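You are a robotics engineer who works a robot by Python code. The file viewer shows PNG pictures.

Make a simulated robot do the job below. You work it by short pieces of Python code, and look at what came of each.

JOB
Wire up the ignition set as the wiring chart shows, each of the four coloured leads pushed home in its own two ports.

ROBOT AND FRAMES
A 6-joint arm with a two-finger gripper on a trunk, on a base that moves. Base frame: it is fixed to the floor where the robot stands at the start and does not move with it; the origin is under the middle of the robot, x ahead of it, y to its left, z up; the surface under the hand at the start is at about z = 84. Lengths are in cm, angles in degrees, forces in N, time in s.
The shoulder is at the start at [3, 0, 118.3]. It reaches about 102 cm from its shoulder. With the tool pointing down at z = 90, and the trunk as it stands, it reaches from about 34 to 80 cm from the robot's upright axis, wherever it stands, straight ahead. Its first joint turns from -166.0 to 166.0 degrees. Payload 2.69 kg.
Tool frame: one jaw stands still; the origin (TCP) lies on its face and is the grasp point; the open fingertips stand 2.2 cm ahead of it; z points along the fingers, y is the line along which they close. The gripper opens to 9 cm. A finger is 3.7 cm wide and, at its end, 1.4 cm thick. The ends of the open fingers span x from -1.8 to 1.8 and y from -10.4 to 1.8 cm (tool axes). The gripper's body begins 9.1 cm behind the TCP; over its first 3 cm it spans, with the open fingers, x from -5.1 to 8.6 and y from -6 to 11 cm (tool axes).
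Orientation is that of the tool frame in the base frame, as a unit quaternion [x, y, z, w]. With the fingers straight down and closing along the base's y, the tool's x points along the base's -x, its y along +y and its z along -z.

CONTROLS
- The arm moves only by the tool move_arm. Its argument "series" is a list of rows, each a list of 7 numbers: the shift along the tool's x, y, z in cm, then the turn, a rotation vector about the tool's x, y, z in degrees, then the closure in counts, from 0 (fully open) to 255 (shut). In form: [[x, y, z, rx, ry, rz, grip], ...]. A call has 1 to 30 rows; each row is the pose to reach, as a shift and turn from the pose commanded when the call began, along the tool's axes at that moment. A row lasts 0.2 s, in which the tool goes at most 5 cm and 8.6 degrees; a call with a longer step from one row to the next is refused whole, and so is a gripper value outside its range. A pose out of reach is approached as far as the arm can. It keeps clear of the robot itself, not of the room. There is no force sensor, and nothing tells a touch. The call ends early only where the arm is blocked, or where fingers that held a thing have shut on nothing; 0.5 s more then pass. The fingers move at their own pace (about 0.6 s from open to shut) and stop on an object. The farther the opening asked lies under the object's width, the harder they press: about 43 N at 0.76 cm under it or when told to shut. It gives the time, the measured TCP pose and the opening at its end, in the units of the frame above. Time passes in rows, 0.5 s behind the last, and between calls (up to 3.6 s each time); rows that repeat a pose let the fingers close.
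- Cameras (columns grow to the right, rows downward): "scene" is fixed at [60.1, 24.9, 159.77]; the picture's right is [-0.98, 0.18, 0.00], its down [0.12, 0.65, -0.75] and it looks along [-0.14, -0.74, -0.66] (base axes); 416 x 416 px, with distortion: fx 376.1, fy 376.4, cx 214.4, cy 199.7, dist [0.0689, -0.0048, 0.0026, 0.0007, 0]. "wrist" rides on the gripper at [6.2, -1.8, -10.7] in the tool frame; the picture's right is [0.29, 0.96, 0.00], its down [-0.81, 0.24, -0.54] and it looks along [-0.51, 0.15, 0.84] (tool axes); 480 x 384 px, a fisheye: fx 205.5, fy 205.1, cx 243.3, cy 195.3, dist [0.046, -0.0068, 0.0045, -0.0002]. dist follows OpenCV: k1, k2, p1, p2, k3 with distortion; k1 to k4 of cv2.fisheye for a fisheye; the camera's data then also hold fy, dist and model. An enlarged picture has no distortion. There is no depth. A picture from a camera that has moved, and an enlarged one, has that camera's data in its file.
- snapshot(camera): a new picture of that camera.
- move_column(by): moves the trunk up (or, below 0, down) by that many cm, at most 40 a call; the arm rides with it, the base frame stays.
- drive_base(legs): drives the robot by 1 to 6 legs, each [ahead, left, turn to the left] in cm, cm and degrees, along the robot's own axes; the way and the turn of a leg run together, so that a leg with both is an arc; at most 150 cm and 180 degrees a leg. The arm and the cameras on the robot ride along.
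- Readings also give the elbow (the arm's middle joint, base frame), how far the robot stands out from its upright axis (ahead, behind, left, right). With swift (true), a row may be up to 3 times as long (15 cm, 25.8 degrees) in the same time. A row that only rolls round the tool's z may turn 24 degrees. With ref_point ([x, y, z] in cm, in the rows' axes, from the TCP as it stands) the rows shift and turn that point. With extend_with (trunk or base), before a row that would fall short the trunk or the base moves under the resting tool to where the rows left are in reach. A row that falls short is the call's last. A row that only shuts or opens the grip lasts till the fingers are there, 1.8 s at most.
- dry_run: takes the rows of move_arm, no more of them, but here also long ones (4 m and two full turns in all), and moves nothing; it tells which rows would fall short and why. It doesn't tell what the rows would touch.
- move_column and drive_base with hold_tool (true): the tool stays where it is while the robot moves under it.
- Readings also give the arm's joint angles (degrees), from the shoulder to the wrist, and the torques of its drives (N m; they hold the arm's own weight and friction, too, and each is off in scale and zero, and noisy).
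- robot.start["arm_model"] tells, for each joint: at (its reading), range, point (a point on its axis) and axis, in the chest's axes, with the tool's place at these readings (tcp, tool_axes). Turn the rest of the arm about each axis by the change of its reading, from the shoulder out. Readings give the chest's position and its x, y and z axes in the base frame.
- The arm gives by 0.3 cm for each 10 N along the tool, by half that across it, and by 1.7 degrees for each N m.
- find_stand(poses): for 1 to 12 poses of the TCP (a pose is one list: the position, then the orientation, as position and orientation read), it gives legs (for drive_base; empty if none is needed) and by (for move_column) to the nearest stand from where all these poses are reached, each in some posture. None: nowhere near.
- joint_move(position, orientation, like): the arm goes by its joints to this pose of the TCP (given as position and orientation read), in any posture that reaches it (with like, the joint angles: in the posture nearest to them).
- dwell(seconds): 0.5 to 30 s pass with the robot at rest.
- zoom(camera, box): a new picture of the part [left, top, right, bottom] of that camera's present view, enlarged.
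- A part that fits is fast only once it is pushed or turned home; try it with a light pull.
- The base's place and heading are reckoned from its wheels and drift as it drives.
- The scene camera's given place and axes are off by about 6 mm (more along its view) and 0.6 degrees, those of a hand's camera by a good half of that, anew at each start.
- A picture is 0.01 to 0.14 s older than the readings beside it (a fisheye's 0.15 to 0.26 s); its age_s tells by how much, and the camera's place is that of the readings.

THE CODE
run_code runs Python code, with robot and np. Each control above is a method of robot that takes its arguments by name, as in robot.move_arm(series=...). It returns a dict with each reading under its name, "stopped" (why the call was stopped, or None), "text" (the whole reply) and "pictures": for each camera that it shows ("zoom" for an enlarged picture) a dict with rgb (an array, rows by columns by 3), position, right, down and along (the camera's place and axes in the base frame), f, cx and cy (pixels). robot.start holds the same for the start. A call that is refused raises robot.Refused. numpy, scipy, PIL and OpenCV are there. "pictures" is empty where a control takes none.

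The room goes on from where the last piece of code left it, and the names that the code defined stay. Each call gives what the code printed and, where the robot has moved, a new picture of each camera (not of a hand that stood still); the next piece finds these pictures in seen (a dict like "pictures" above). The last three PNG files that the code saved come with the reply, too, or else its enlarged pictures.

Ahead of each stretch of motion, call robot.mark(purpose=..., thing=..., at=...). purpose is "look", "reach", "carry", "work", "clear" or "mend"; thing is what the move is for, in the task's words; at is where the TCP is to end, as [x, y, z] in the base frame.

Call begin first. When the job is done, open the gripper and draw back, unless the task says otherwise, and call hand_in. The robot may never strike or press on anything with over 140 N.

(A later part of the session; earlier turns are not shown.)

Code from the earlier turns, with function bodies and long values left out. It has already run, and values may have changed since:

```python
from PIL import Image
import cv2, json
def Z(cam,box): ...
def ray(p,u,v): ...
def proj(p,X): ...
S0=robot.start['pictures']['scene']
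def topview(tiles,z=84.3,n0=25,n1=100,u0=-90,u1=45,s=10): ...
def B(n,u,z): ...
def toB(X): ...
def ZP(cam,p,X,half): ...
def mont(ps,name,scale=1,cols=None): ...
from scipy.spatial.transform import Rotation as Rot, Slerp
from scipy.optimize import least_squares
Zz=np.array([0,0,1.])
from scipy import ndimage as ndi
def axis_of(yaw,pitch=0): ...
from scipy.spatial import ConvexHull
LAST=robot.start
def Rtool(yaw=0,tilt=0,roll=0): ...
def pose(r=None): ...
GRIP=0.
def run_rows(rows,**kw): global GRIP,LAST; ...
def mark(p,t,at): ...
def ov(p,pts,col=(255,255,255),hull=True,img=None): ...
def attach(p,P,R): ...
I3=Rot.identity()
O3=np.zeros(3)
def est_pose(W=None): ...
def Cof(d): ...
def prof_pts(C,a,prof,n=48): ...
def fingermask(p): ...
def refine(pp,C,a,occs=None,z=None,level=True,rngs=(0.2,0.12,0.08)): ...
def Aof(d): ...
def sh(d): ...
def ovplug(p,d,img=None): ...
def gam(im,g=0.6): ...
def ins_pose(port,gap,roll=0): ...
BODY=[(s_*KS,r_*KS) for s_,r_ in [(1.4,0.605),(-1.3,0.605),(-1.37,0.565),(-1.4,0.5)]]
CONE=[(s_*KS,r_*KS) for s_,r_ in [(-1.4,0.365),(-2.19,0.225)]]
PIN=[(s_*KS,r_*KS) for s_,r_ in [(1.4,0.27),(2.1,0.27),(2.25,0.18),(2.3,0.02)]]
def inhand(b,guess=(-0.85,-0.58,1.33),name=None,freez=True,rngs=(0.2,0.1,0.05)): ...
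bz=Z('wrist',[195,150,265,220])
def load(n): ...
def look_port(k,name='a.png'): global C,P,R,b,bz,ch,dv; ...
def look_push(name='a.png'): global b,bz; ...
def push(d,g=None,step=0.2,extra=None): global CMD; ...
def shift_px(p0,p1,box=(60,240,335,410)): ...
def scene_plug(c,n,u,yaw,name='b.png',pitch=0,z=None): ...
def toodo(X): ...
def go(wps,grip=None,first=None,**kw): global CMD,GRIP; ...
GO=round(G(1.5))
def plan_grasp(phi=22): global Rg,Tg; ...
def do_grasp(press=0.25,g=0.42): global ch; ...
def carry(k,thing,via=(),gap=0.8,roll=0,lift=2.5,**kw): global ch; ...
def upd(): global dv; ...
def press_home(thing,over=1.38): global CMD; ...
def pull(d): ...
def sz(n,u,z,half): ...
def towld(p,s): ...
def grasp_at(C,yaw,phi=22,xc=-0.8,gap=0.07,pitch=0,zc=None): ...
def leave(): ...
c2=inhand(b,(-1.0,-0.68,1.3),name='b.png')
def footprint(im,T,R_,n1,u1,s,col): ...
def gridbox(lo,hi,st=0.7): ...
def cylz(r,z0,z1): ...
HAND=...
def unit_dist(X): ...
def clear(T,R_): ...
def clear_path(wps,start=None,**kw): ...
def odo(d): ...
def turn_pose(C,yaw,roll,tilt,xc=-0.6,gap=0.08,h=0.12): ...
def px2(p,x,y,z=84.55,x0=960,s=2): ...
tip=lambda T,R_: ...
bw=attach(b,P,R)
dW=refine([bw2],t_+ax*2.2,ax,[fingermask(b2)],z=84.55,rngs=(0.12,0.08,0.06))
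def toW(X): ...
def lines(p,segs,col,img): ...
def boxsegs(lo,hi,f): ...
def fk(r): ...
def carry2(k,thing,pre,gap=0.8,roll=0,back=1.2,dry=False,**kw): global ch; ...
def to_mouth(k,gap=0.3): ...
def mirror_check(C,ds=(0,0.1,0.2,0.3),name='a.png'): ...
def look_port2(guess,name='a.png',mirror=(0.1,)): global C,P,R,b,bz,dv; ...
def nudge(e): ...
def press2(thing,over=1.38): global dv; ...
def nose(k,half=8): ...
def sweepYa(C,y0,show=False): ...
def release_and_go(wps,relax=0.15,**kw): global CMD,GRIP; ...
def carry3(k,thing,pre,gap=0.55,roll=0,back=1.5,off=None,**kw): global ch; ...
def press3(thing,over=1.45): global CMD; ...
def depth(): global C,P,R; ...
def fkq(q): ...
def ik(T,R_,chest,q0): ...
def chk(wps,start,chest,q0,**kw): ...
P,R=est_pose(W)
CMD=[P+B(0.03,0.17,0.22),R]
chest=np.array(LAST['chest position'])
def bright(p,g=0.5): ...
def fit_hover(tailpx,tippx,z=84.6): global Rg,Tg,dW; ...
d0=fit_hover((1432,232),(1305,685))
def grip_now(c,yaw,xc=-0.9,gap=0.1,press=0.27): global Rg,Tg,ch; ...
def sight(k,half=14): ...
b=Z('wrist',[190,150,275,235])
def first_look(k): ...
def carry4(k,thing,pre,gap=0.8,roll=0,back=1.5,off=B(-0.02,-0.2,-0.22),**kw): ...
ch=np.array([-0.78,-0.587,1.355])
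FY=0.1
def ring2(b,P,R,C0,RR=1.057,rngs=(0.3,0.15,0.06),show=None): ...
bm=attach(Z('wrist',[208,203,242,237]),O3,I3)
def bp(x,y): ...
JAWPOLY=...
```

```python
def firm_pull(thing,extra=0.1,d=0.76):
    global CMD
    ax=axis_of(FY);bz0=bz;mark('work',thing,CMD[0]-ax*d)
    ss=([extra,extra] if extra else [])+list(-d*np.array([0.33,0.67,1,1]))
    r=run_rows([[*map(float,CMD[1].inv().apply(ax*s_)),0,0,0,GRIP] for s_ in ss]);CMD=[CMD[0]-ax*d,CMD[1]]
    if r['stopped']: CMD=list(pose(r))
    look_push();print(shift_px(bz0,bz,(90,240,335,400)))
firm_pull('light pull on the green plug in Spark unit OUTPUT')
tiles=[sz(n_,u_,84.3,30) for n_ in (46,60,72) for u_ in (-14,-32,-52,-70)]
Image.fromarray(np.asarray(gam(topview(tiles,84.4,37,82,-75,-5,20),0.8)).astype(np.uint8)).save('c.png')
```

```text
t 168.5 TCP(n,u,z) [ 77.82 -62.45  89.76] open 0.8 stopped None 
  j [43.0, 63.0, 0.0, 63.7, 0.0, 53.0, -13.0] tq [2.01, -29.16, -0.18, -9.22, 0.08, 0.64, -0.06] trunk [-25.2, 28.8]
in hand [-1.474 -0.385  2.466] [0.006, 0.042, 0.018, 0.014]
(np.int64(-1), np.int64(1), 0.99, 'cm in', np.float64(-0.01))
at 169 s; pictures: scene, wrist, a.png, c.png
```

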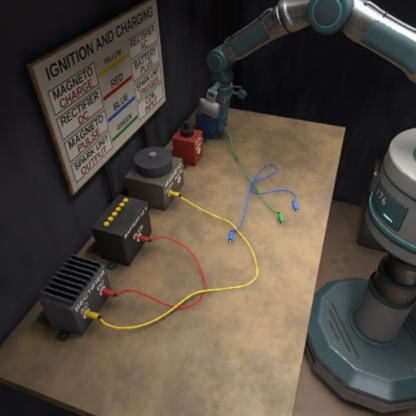

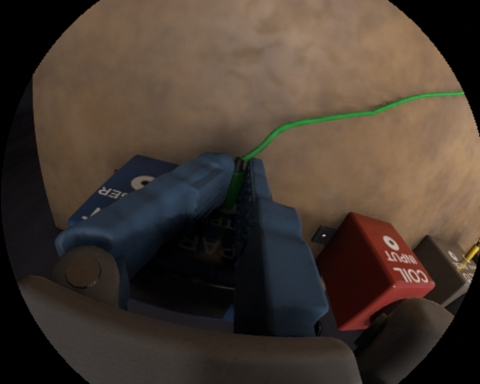

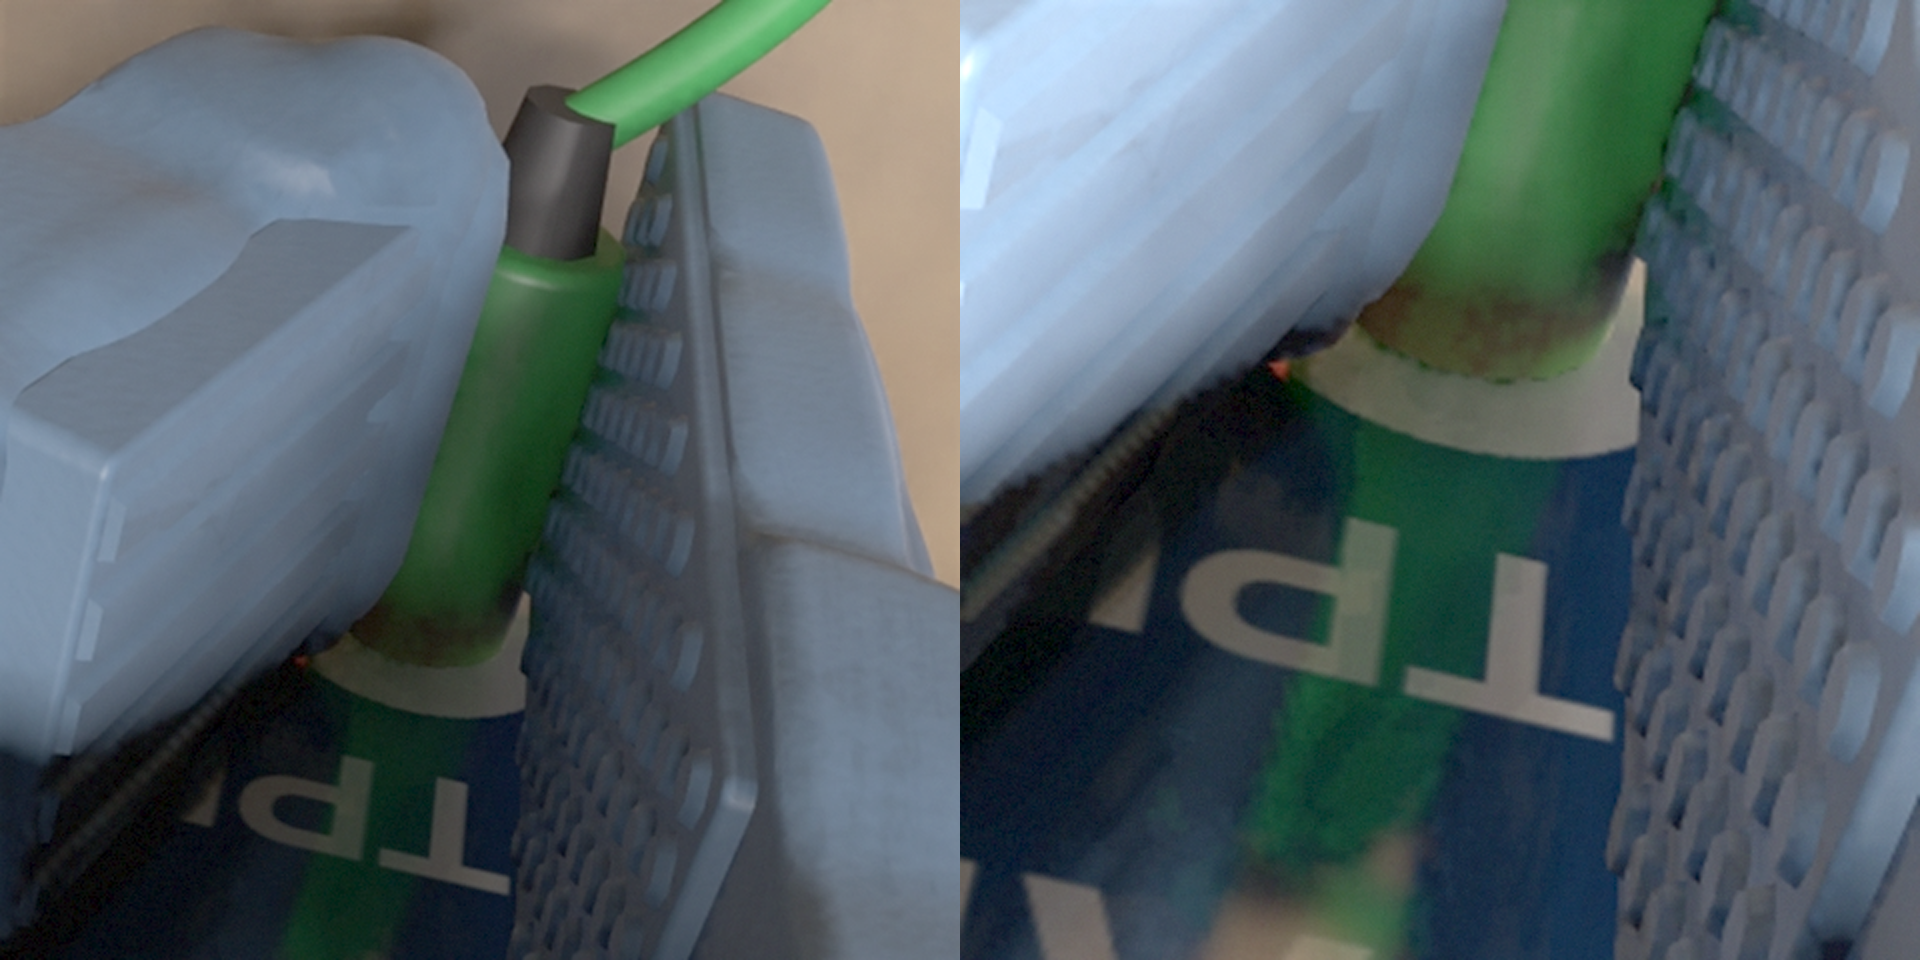

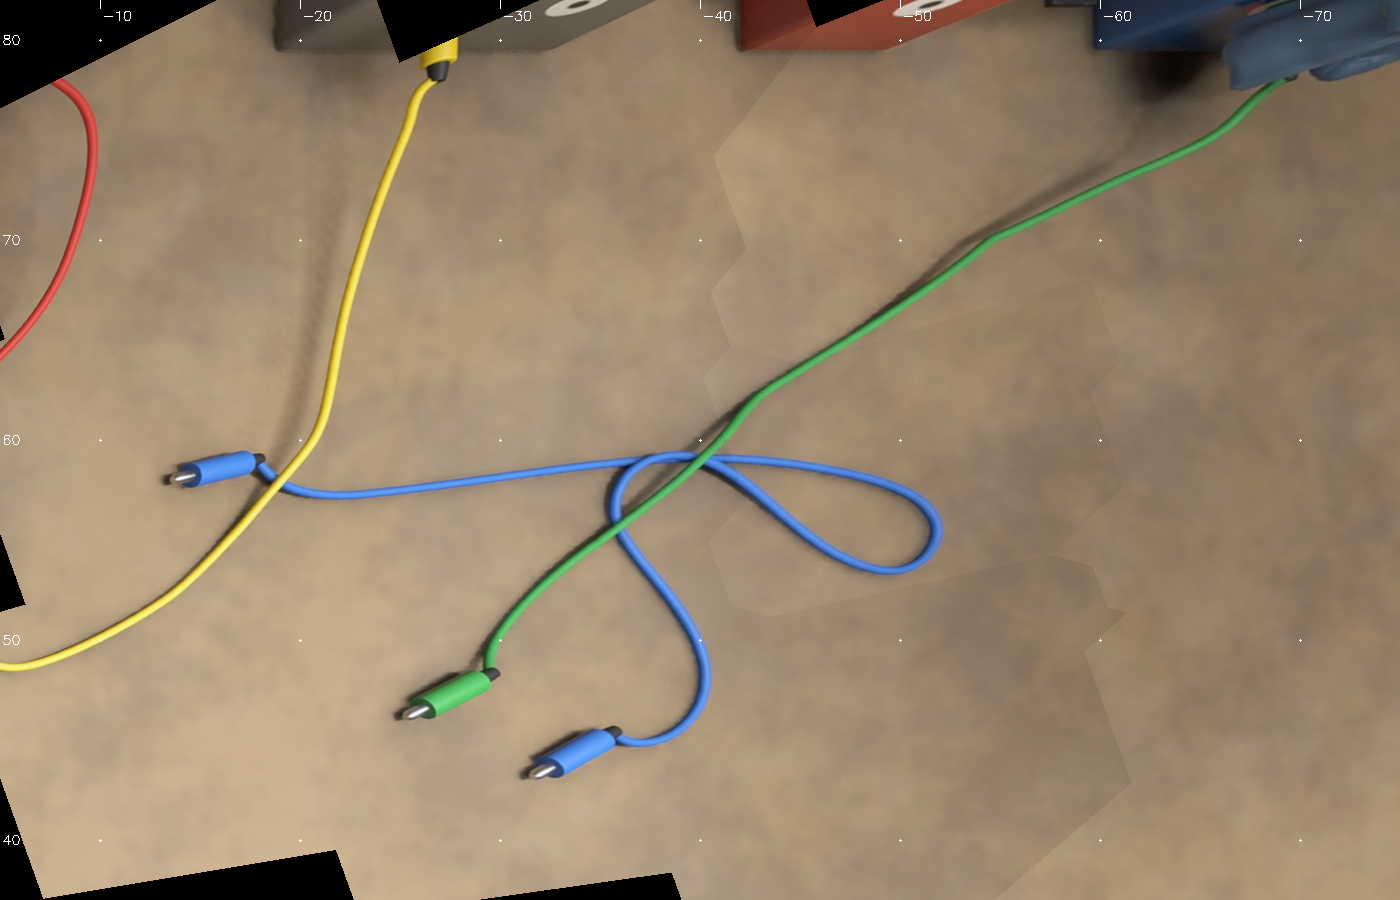

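```python
dGa=scene_plug('G',47.3,-27.5,115,'b.png');CGa=odo(dGa)+B(-0.1,0.1,0.04);print(toB(CGa))
chs=ch.copy()
for x in (-0.8,-1.0,-1.15):
    ch=np.array([x,-0.585,1.32]);print(x,[(roll,sorted((round(float(v),2),h,u) for h,pts in HAND.items() for u,v in unit_dist(ins_pose('INPUT',-0.9,roll)[0]+ins_pose('INPUT',-0.9,roll)[1].apply(pts)).items() if 'tow' in u)[0]) for roll in (0,10,15,20,25)])
    print('  pulse',sorted((round(float(v),2),h,u) for h,pts in HAND.items() for u,v in unit_dist(ins_pose('PULSE',-0.9,0)[0]+ins_pose('PULSE',-0.9,0)[1].apply(pts)).items())[:4])
ch=chs
a1=sz(84,-46,96,24);img=np.asarray(gam(a1['rgb'],0.55)).astype(np.uint8).copy();t=np.linspace(0,2*np.pi,40)
for r_,z_ in ((2.5,94.7),(2.5,96.6),(0.9,99.4)):
    img=ov(a1,np.array([B(83.5+r_*np.cos(x),-46+r_*np.sin(x),z_-0.13) for x in t]),(0,255,0),img=img)
img=ov(a1,np.array([B(n_,u_,94.57) for n_ in (79.5,87.5) for u_ in (-49.8,-42.3)]),(0,255,255),img=img)
mont([img,gam(Z('wrist',[320,200,450,330])['rgb'],0.6)],'a.png',2)
```

```text
{'n': 47.353, 'u': -27.585, 'z': 84.415, 'yaw': 116.194, 'pitch': 0.0, 'res': 0.012, 'N': 119.0}
[ 47.47302807 -27.31627484  84.59      ]
-0.8 [(0, (0.41, 'box', 'tower')), (10, (0.42, 'box', 'tower')), (15, (0.57, 'box', 'tower')), (20, (1.17, 'box', 'tower')), (25, (1.94, 'box', 'tower'))]
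  pulse [(0.47, 'fix', 'mag'), (0.47, 'mov', 'mag'), (0.82, 'box', 'fly'), (0.84, 'hous', 'fly')]
-1.0 [(0, (0.61, 'box', 'tower')), (10, (0.62, 'box', 'tower')), (15, (0.75, 'box', 'tower')), (20, (1.3, 'box', 'tower')), (25, (2.04, 'box', 'tower'))]
  pulse [(0.67, 'fix', 'mag'), (0.67, 'mov', 'mag'), (0.82, 'box', 'fly'), (0.88, 'hous', 'fly')]
-1.15 [(0, (0.76, 'box', 'tower')), (10, (0.76, 'box', 'tower')), (15, (0.89, 'box', 'tower')), (20, (1.41, 'box', 'tower')), (25, (2.12, 'box', 'tower'))]
  pulse [(0.82, 'box', 'fly'), (0.82, 'fix', 'mag'), (0.82, 'mov', 'mag'), (0.93, 'hous', 'fly')]
at 169 s; pictures: b.png, a.png
```

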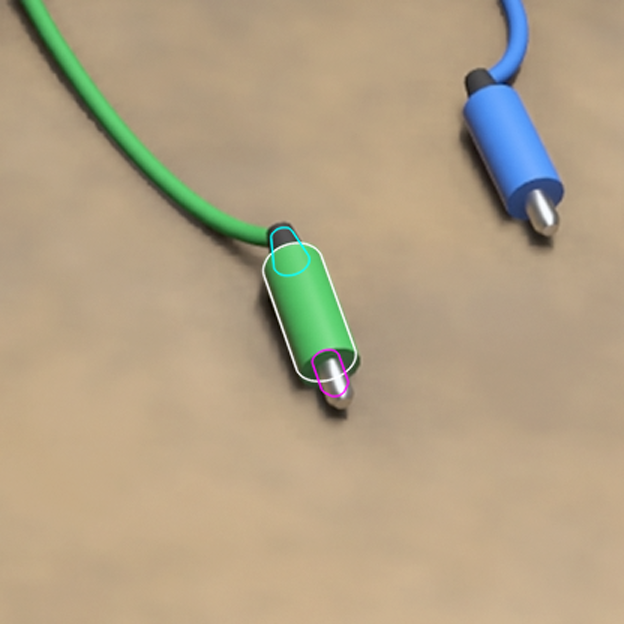

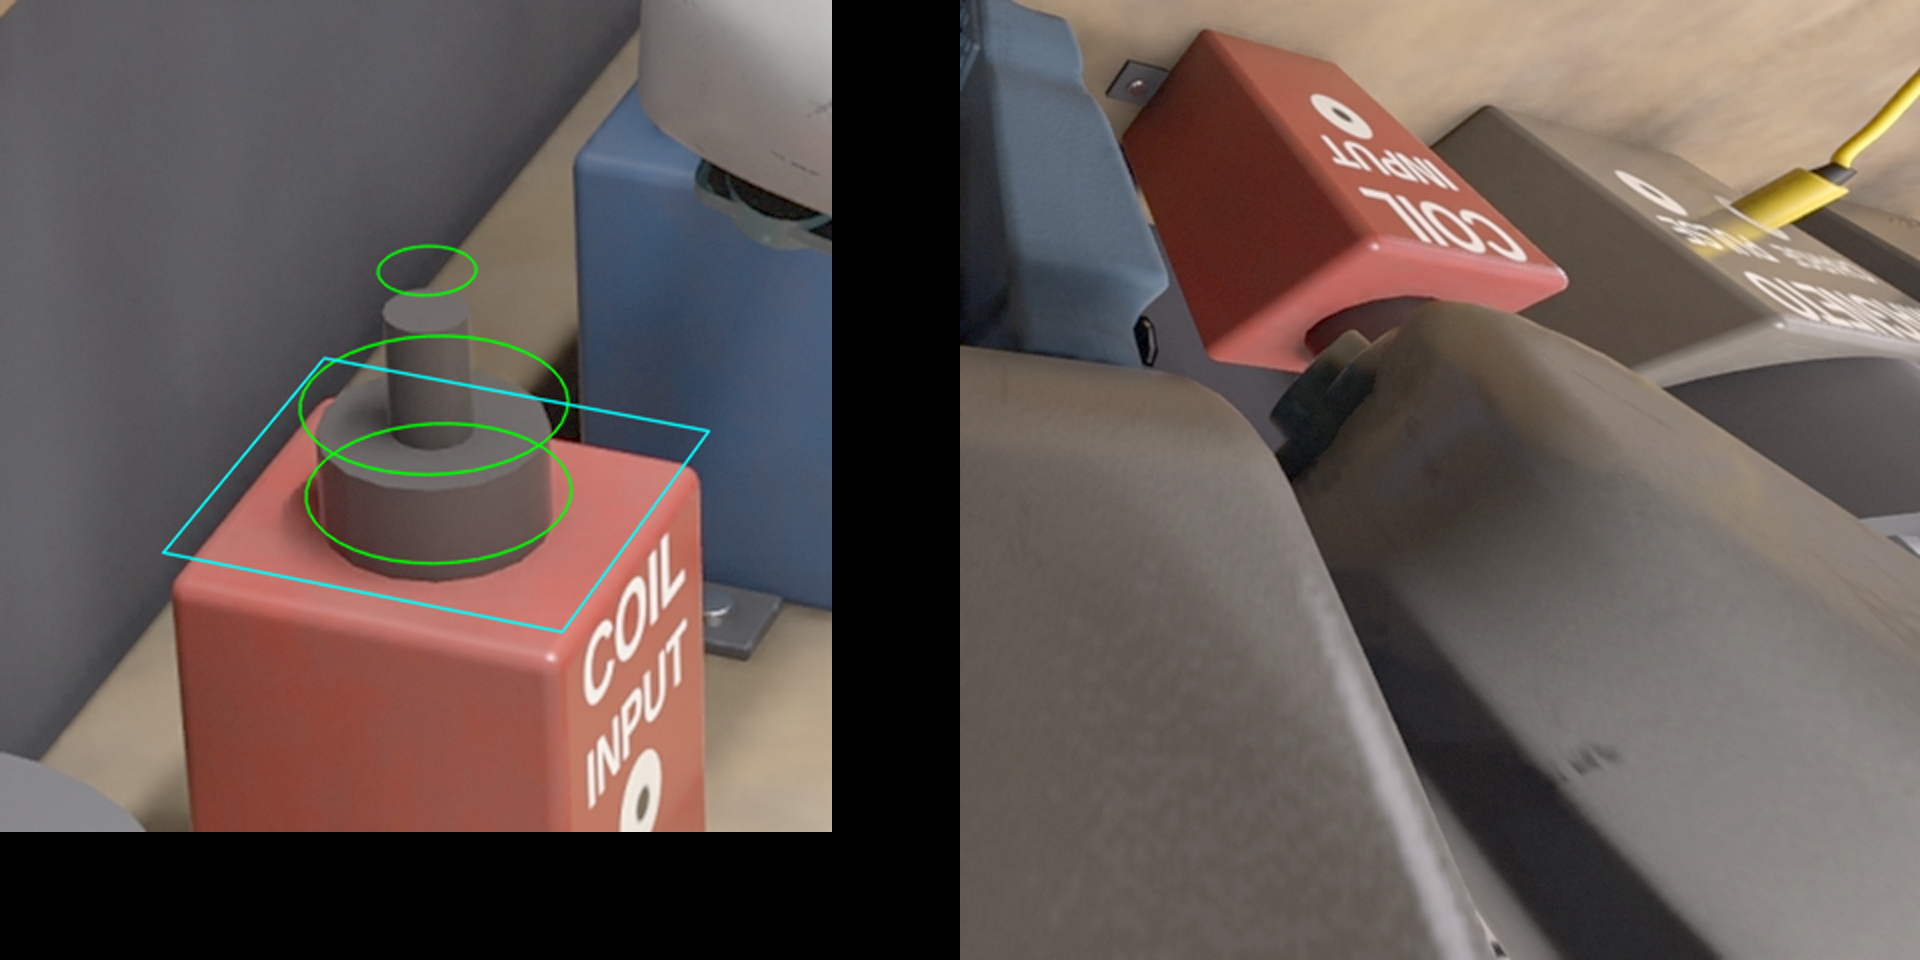

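```python
CGa=CGa+axis_of(116)*0.25;TGa,RGa=grasp_at(CGa,116.2,xc=-1.0)
c0=[CMD[0]+axis_of(FY)*0.1,CMD[1]]
w1=[(c0[0]+B(0,0.3,1.5),c0[1],GO),(c0[0]+B(-1.5,0.3,4.5),c0[1],GO),(B(68,-54,98),Rtool(25,0,5),GO),(TGa+B(1.5,-2,7),Rtool(112,0,22),GO),(TGa+B(0,0.2,1.5),RGa,GO)]
kw=dict(vmax=3.4,wmax=8.3,blend=3,ramp=3)
print(clear_path(w1,start=c0,blend=3));q=chk(w1,c0,chest,LAST['joint angles'],**kw)
mark('reach','second plug of the green lead',TGa)
release_and_go(w1,relax=0.1,**kw)
def hover_look(C,yaw):
    global b,P,R,bw,dW,d0,c2
    b=Z('wrist',[185,135,285,235]);P,R=est_pose(b);bw=attach(b,P,R);pb=bright(bw,0.6);fm=[fingermask(b)]
    d0=min((refine([pb],C+axis_of(yaw)*s_,axis_of(yaw),fm,z=C[2],rngs=(0.4,0.25,0.15,0.08,0.06)) for s_ in (-0.4,0,0.4)),key=lambda d:d['res']/d['N']**2)
    dW=refine([pb],Cof(d0),Aof(d0),fm,rngs=(0.1,0.06))
    for d in (d0,dW): print(sh(d),R.inv().apply(Cof(d)-P).round(2))
    c2=inhand(bright(b,0.7),R.inv().apply(Cof(d0)-P),rngs=(0.1,0.05))
    a=ZP('scene',S0,C,22);mont([gam(a['rgb'],0.75),gam(ovplug(bw,d0),0.6)],'a.png',2)
hover_look(CGa,116.2);mont([gam(nose('OUTPUT',9)['rgb'],0.6)],'b.png',2)
```

```text
(0.58, 'fix', 'spark')
rows 20 
 min [  5.   41.5   0.   62.7  -0.4  46.1 -90.6   0. ] 
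 max [ 43.3  63.1   0.  107.6   5.4  54.6 -12.8   0. ] 
 step [3.6 4.3 0.  6.8 1.6 2.7 7.2 0. ] 
 end [  5.   48.7   0.  107.3  -0.4  46.1 -90.6   0. ]
t 174.3 TCP(n,u,z) [ 47.72 -28.05  87.32] open 1.47 stopped None 
  j [4.5, 48.1, 0.0, 108.2, -0.7, 45.3, -90.3] tq [0.64, -23.38, 0.17, -7.0, 0.19, 0.45, 0.09] trunk [-25.2, 28.8]
  rows 23 err [ 0.05 -0.19 -0.16  0.11 -0.1   0.13]
{'n': 47.537, 'u': -27.075, 'z': 84.59, 'yaw': 115.665, 'pitch': 0.0, 'res': 0.008, 'N': 83.0} [-0.96 -1.32  2.44]
{'n': 47.169, 'u': -26.867, 'z': 84.125, 'yaw': 115.445, 'pitch': 0.0, 'res': 0.007, 'N': 86.0} [-1.31 -1.27  2.96]
in hand [-1.1   -1.295  2.751] [0.025, 0.051, 0.016, 0.002]
at 174 s; pictures: scene, wrist, a.png, b.png
```

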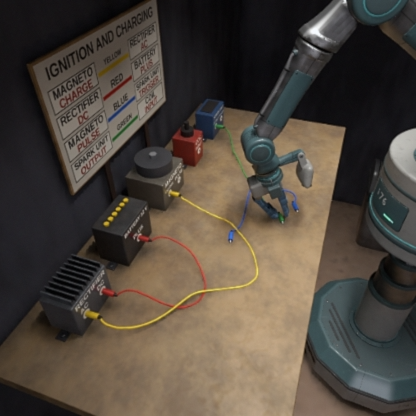

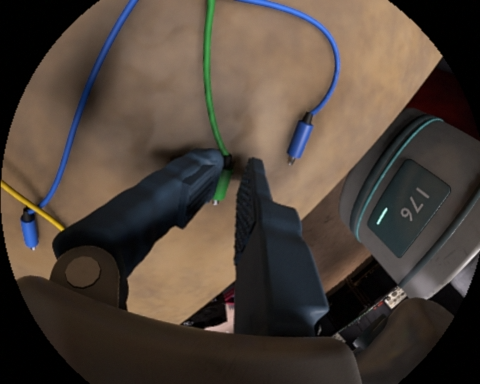

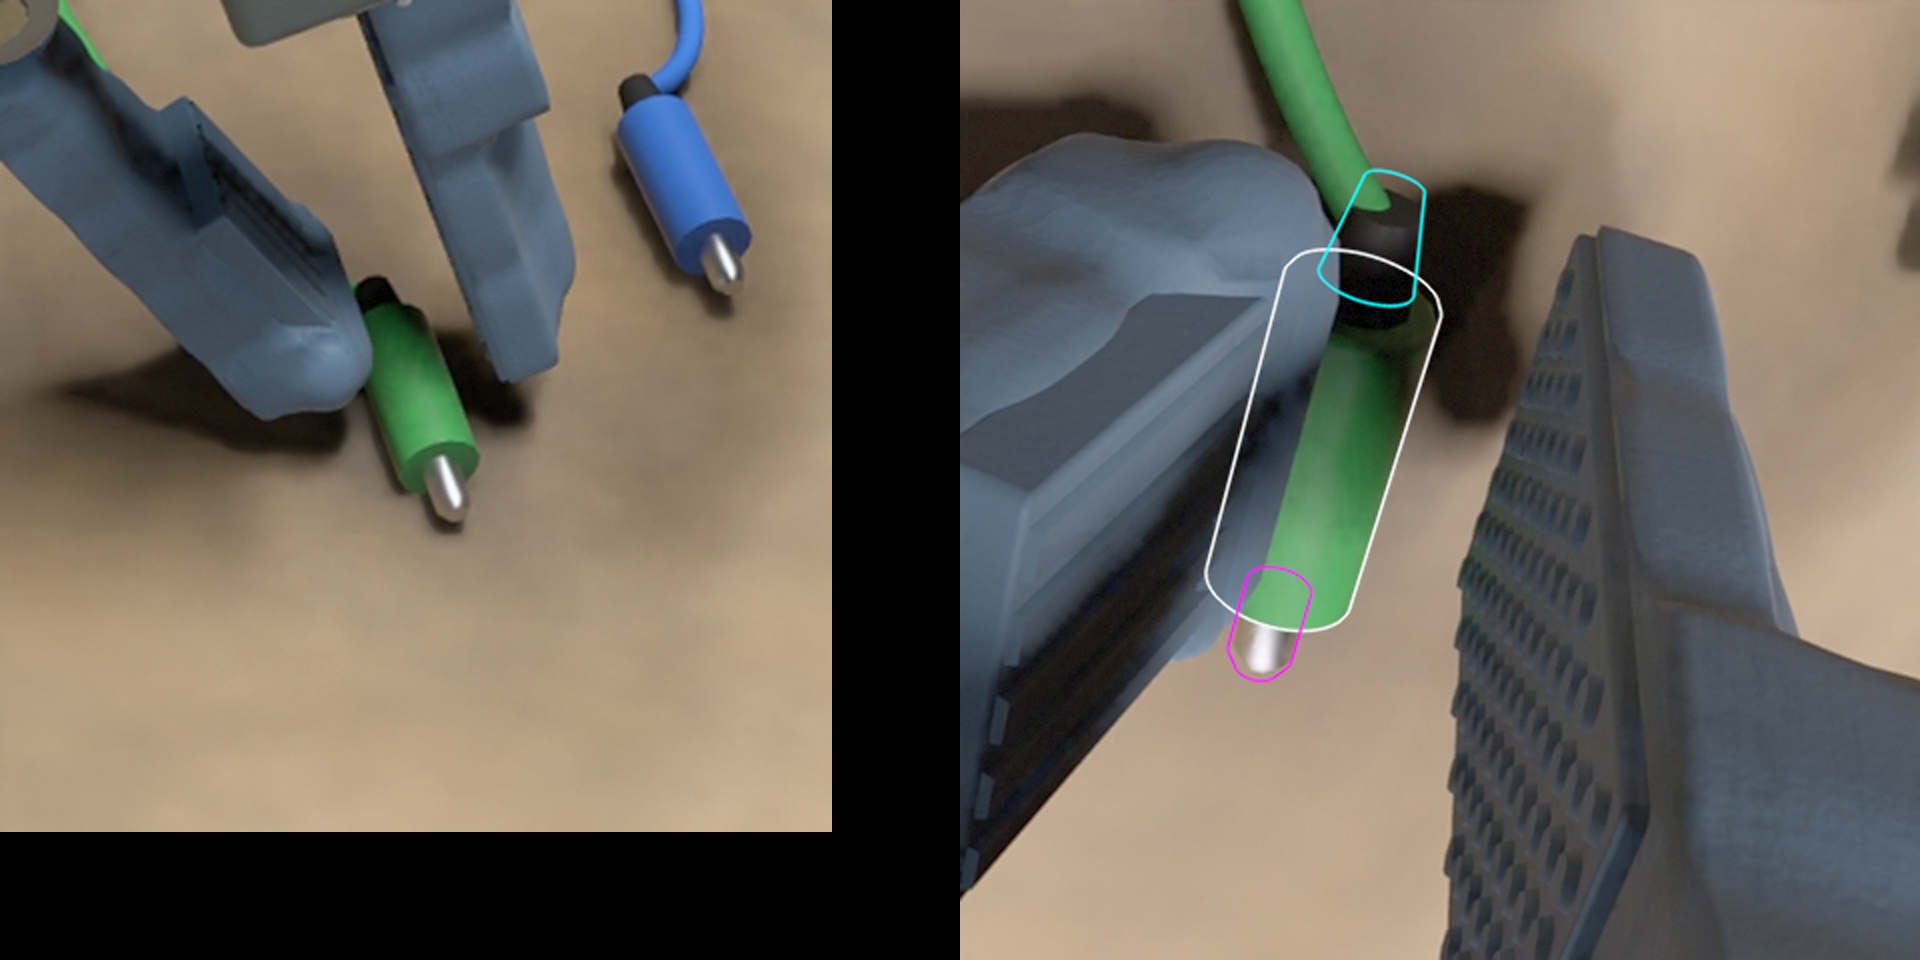

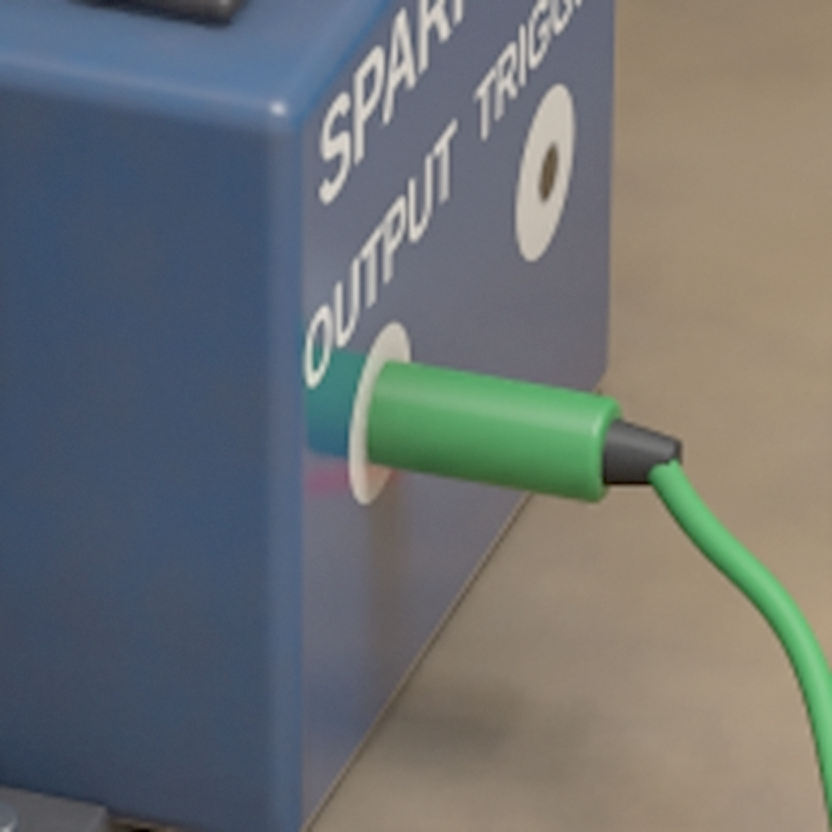

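```python
W=robot.snapshot(camera='wrist')['pictures']['wrist'];Ww=attach(W,P,R)
z0=ZP('wrist',Ww,B(44.65,-33.3,84.55),36);p=attach(z0,P,R)
d=min((refine([bright(p,0.7)],B(44.65,-33.3,84.55)+axis_of(120)*s_,axis_of(120),None,z=84.55,rngs=(0.4,0.25,0.15,0.08)) for s_ in (-0.4,0,0.4)),key=lambda d:d['res']/d['N']**2)
dBbW=refine([bright(p,0.7)],Cof(d),Aof(d),None,rngs=(0.15,0.1,0.06));print(sh(d),sh(dBbW))
dp=refine([bright(bw,0.6)],Cof(d0)+Aof(d0)*0.08,axis_of(115.5,-3),[fingermask(b)],z=84.6,level=False,rngs=(0.12,0.08,0.06));print(sh(dp))
a=sz(47.3,-27.4,84.5,11)
mont([gam(ovplug(p,dBbW)),gam(ovplug(bw,dp),0.6)],'a.png',2);mont([gam(ovplug(a,dict(dGa,n=dGa['n']-0.11,u=dGa['u']+0.22)),0.7),gam(ovplug(bw,dW),0.6)],'b.png',2)
```

```text
{'n': 44.569, 'u': -33.197, 'z': 84.55, 'yaw': 118.126, 'pitch': 0.0, 'res': 0.005, 'N': 150.0} {'n': 44.591, 'u': -33.195, 'z': 84.573, 'yaw': 118.104, 'pitch': 0.0, 'res': 0.002, 'N': 150.0}
{'n': 47.516, 'u': -27.03, 'z': 84.6, 'yaw': 118.524, 'pitch': -5.751, 'res': 0.005, 'N': 83.0}
at 174 s; pictures: a.png, b.png
```

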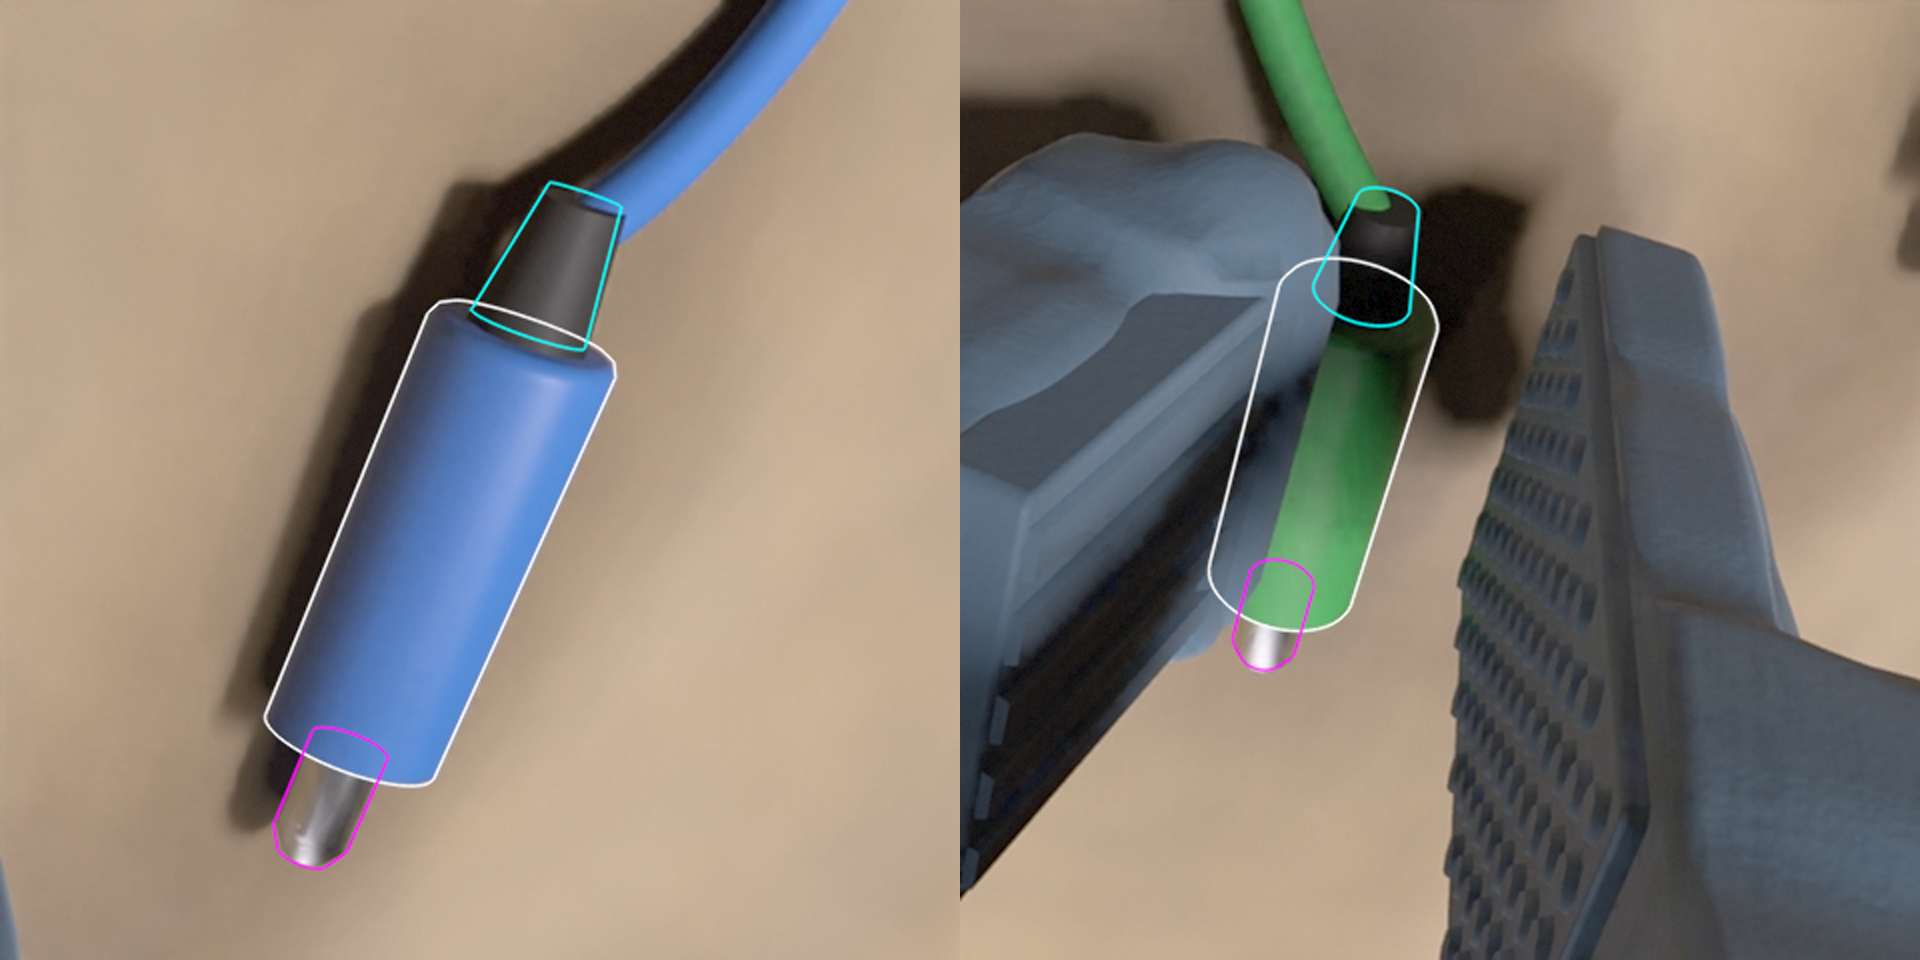

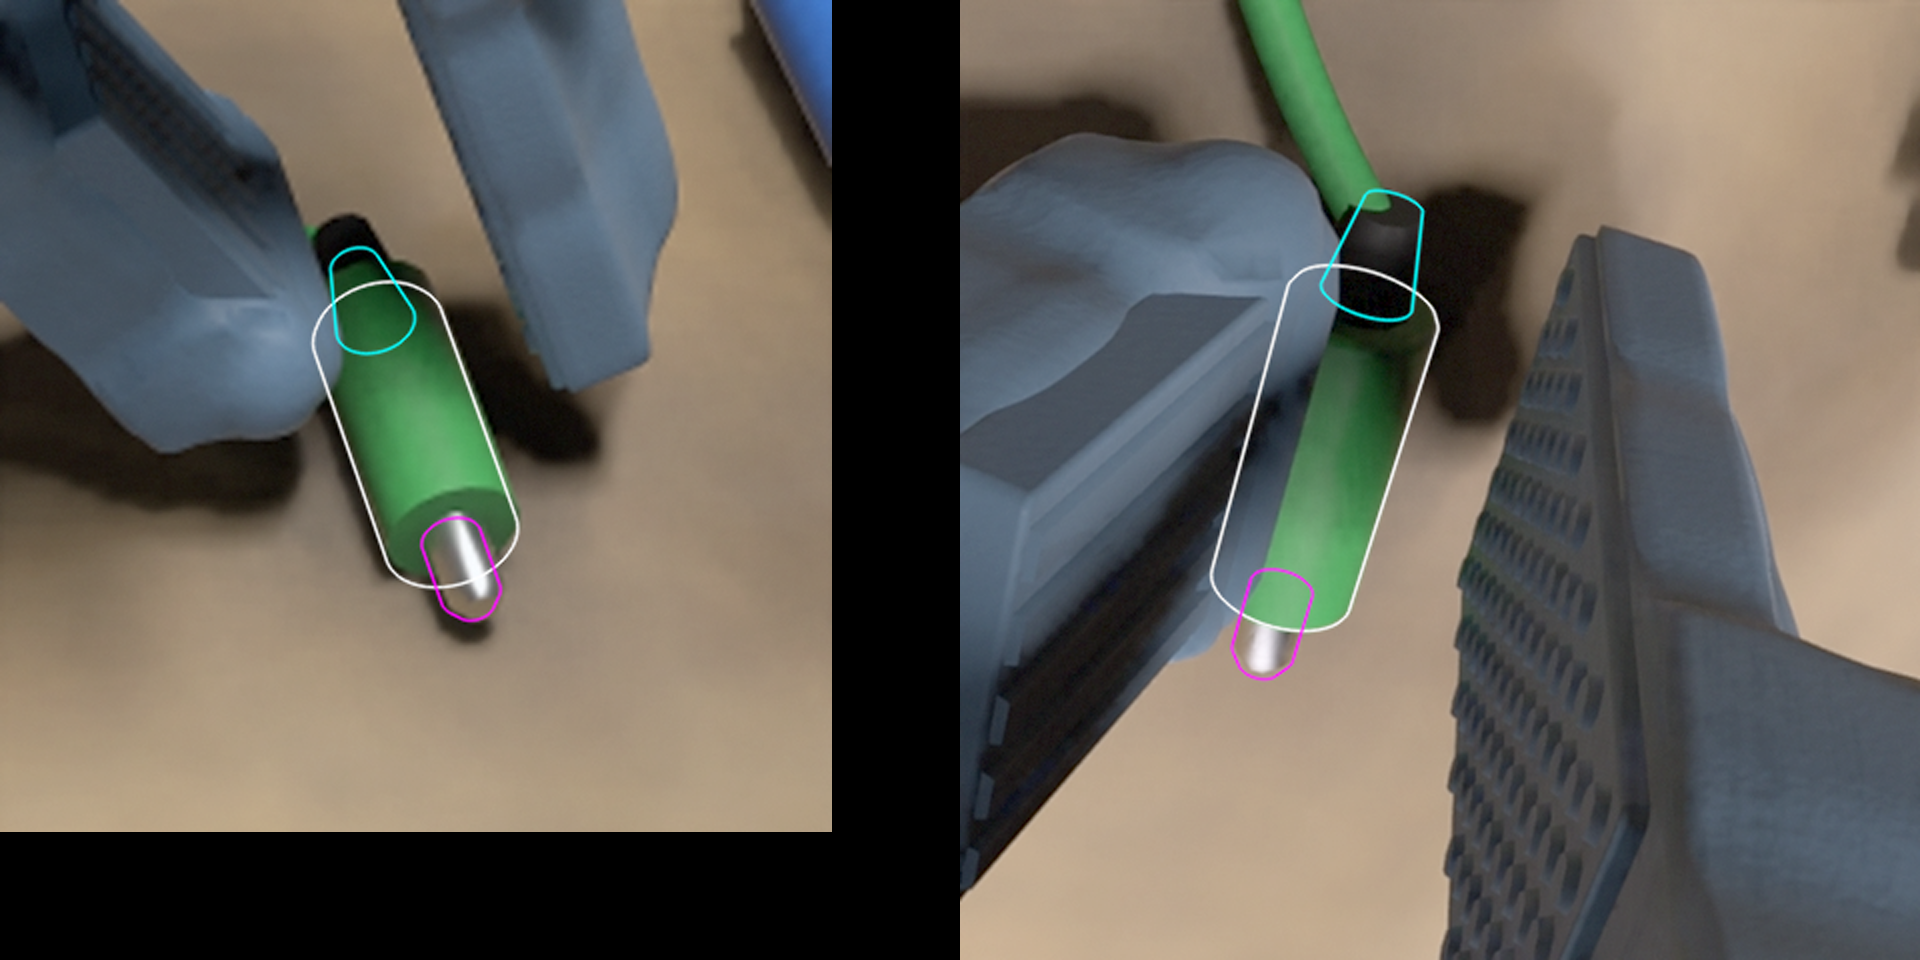

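```python
o=bw['position'];Cc=o+(Cof(dp)-o)*(o[2]-84.71)/(o[2]-84.6);Cc[2]=84.57;print(toB(Cc))
grip_now(R.inv().apply(Cc-P),118,xc=-1.0,gap=0.12)
```

```text
[ 47.58970954 -27.06796355  84.57      ]
to go [ 0.2   0.03 -1.39 -0.03  0.15  1.67] TCP [ 47.88 -28.05  85.96]
t 176.3 TCP(n,u,z) [ 47.91 -28.13  86.11] open 1.0 stopped None 
  j [4.4, 50.2, 0.0, 106.8, -1.4, 44.9, -91.4] tq [0.95, -18.95, -0.13, -5.74, 0.11, -0.28, -0.02] trunk [-25.2, 28.8]
  rows 7 err [ 0.03 -0.3   0.29 -0.01 -0.07  0.28]
in hand [-2.84  -0.126  4.04 ] [0.002, 0.038, 0.027, 0.028]
h 3.7905410348927155
at 176 s; pictures: scene, wrist, a.png, b.png
```

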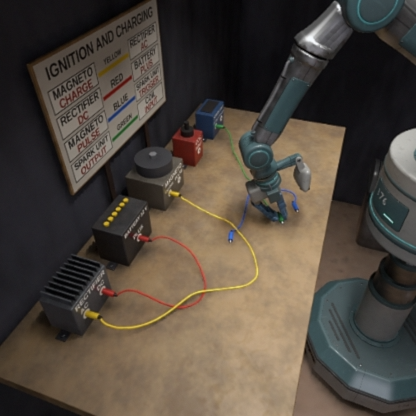

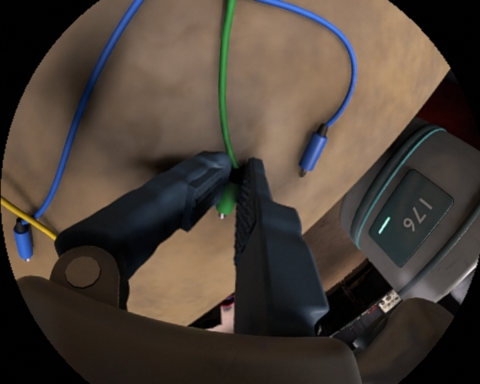

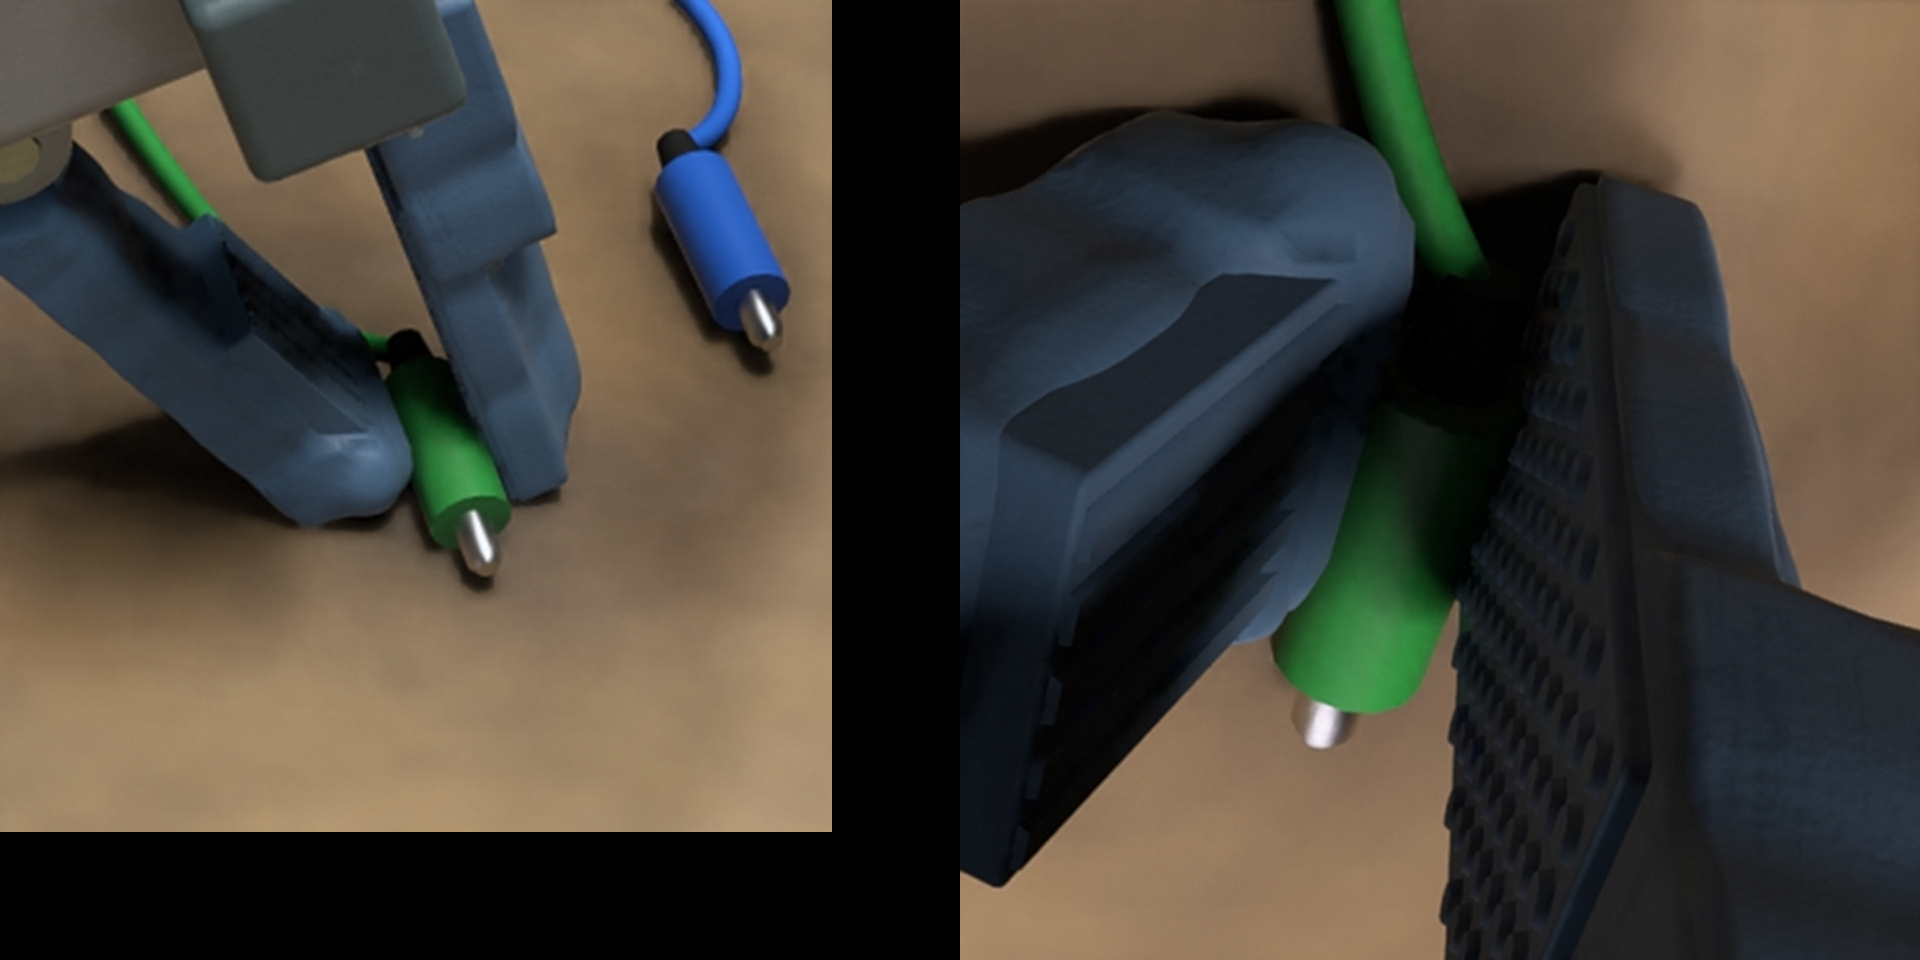

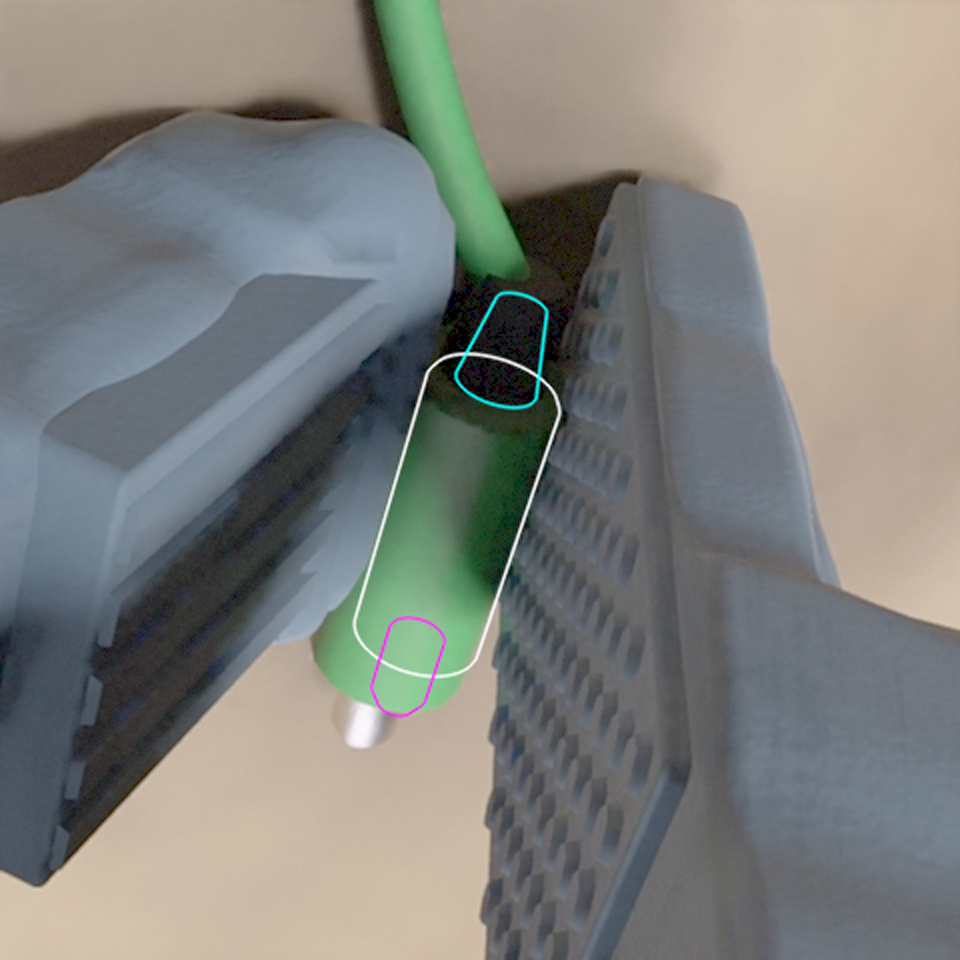

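```python
def inhand2(b,guess,pitch,name=None,rngs=(0.15,0.08,0.05),zprior=None,freeyaw=False):
    p=attach(b,O3,I3);x=np.r_[guess,pitch,0.];ax=np.array([-1.,0,0])
    im=cv2.GaussianBlur((np.asarray(b['rgb']).astype(np.float32)/255)**0.5,(0,0),1.0)
    def arc(s_,r_,t0,t1,n=20):
        t=np.radians(np.linspace(t0,t1,n));return np.stack([np.full(n,-s_),r_*np.sin(t),-r_*np.cos(t)],1)
    sc=p['f']/14;Rp=lambda x:Rot.from_rotvec(np.radians([0,x[3],x[4]]))
    for rng in rngs:
        PP=prof_pts(O3,ax,PIN,96);q=proj(p,x[:3]+Rp(x).apply(PP));hv=ConvexHull(q).vertices;hv=np.roll(hv,-np.argmax(PP[hv,0]));tip=PP[hv][PP[hv,0]<-2.0]
        curves=[arc(CONE[0][0],CONE[0][1],-15,60),arc(BODY[0][0],BODY[0][1],-50,70,30),tip,np.stack([np.linspace(-1.3,1.2,20),np.full(20,0.608),np.full(20,-0.09)],1)]
        M=[];E=[];Nr=[];ID=[]
        for ci,c in enumerate(curves):
            q=proj(p,x[:3]+Rp(x).apply(c));t=np.gradient(q,axis=0);t/=np.linalg.norm(t,axis=1)[:,None];ns=np.stack([t[:,1],-t[:,0]],1)
            tt=np.arange(-rng*sc,rng*sc,0.2);X=q[:,None]+ns[:,None]*tt[None,:,None]
            v=np.stack([ndi.map_coordinates(im[...,k],[X[...,1],X[...,0]],order=3,mode='nearest') for k in range(3)],-1)
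            j=np.linalg.norm(np.gradient(v,axis=1),axis=2).argmax(1)
            M.append(c);E.append(q+ns*tt[j][:,None]);Nr.append(ns);ID+=[ci]*len(c)
        M,E,Nr,ID=np.vstack(M),np.vstack(E),np.vstack(Nr),np.array(ID)
        def f(y): return np.r_[((proj(p,y[:3]+Rp(y).apply(M))-E)*Nr).sum(1)/sc,np.full(10,(y[1]+0.585)*0.5),np.full(10,y[4]*(0.0005 if freeyaw else 0.02)),np.full(10,0 if zprior is None else (y[2]-zprior)*0.15)]
        s=least_squares(f,x,loss='soft_l1',f_scale=0.01,x_scale=[1,1,1,20,20]);x=s.x
    print('in hand',x.round(3),[round(float(np.median(abs(s.fun[:len(ID)][ID==i]))),3) for i in range(4)])
    a_=Rp(x).apply(ax)
    if name:
        img=None
        for pr,col in ((BODY,(255,255,255)),(CONE,(0,255,255)),(PIN,(255,0,255))): img=ov(p,prof_pts(x[:3],a_,pr),col,img=img)
        mont([gam(img,0.5),gam(b['rgb'],0.45)],name,2)
    return x[:3],a_,x[3]
b=Z('wrist',[198,155,262,219])
inhand2(b,(-1.15,-0.585,1.15),6,freeyaw=True)
ch,ah,pt=inhand2(b,(-1.15,-0.585,1.15),6,'a.png',zprior=1.15);print(ah)
```

```text
in hand [-1.268 -0.556  1.297  5.674  1.79 ] [0.003, 0.005, 0.009, 0.014]
in hand [-1.185 -0.576  1.171  6.474  1.42 ] [0.004, 0.008, 0.012, 0.009]
[-0.99331592 -0.02472452  0.11274829]
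at 176 s; pictures: a.png
```

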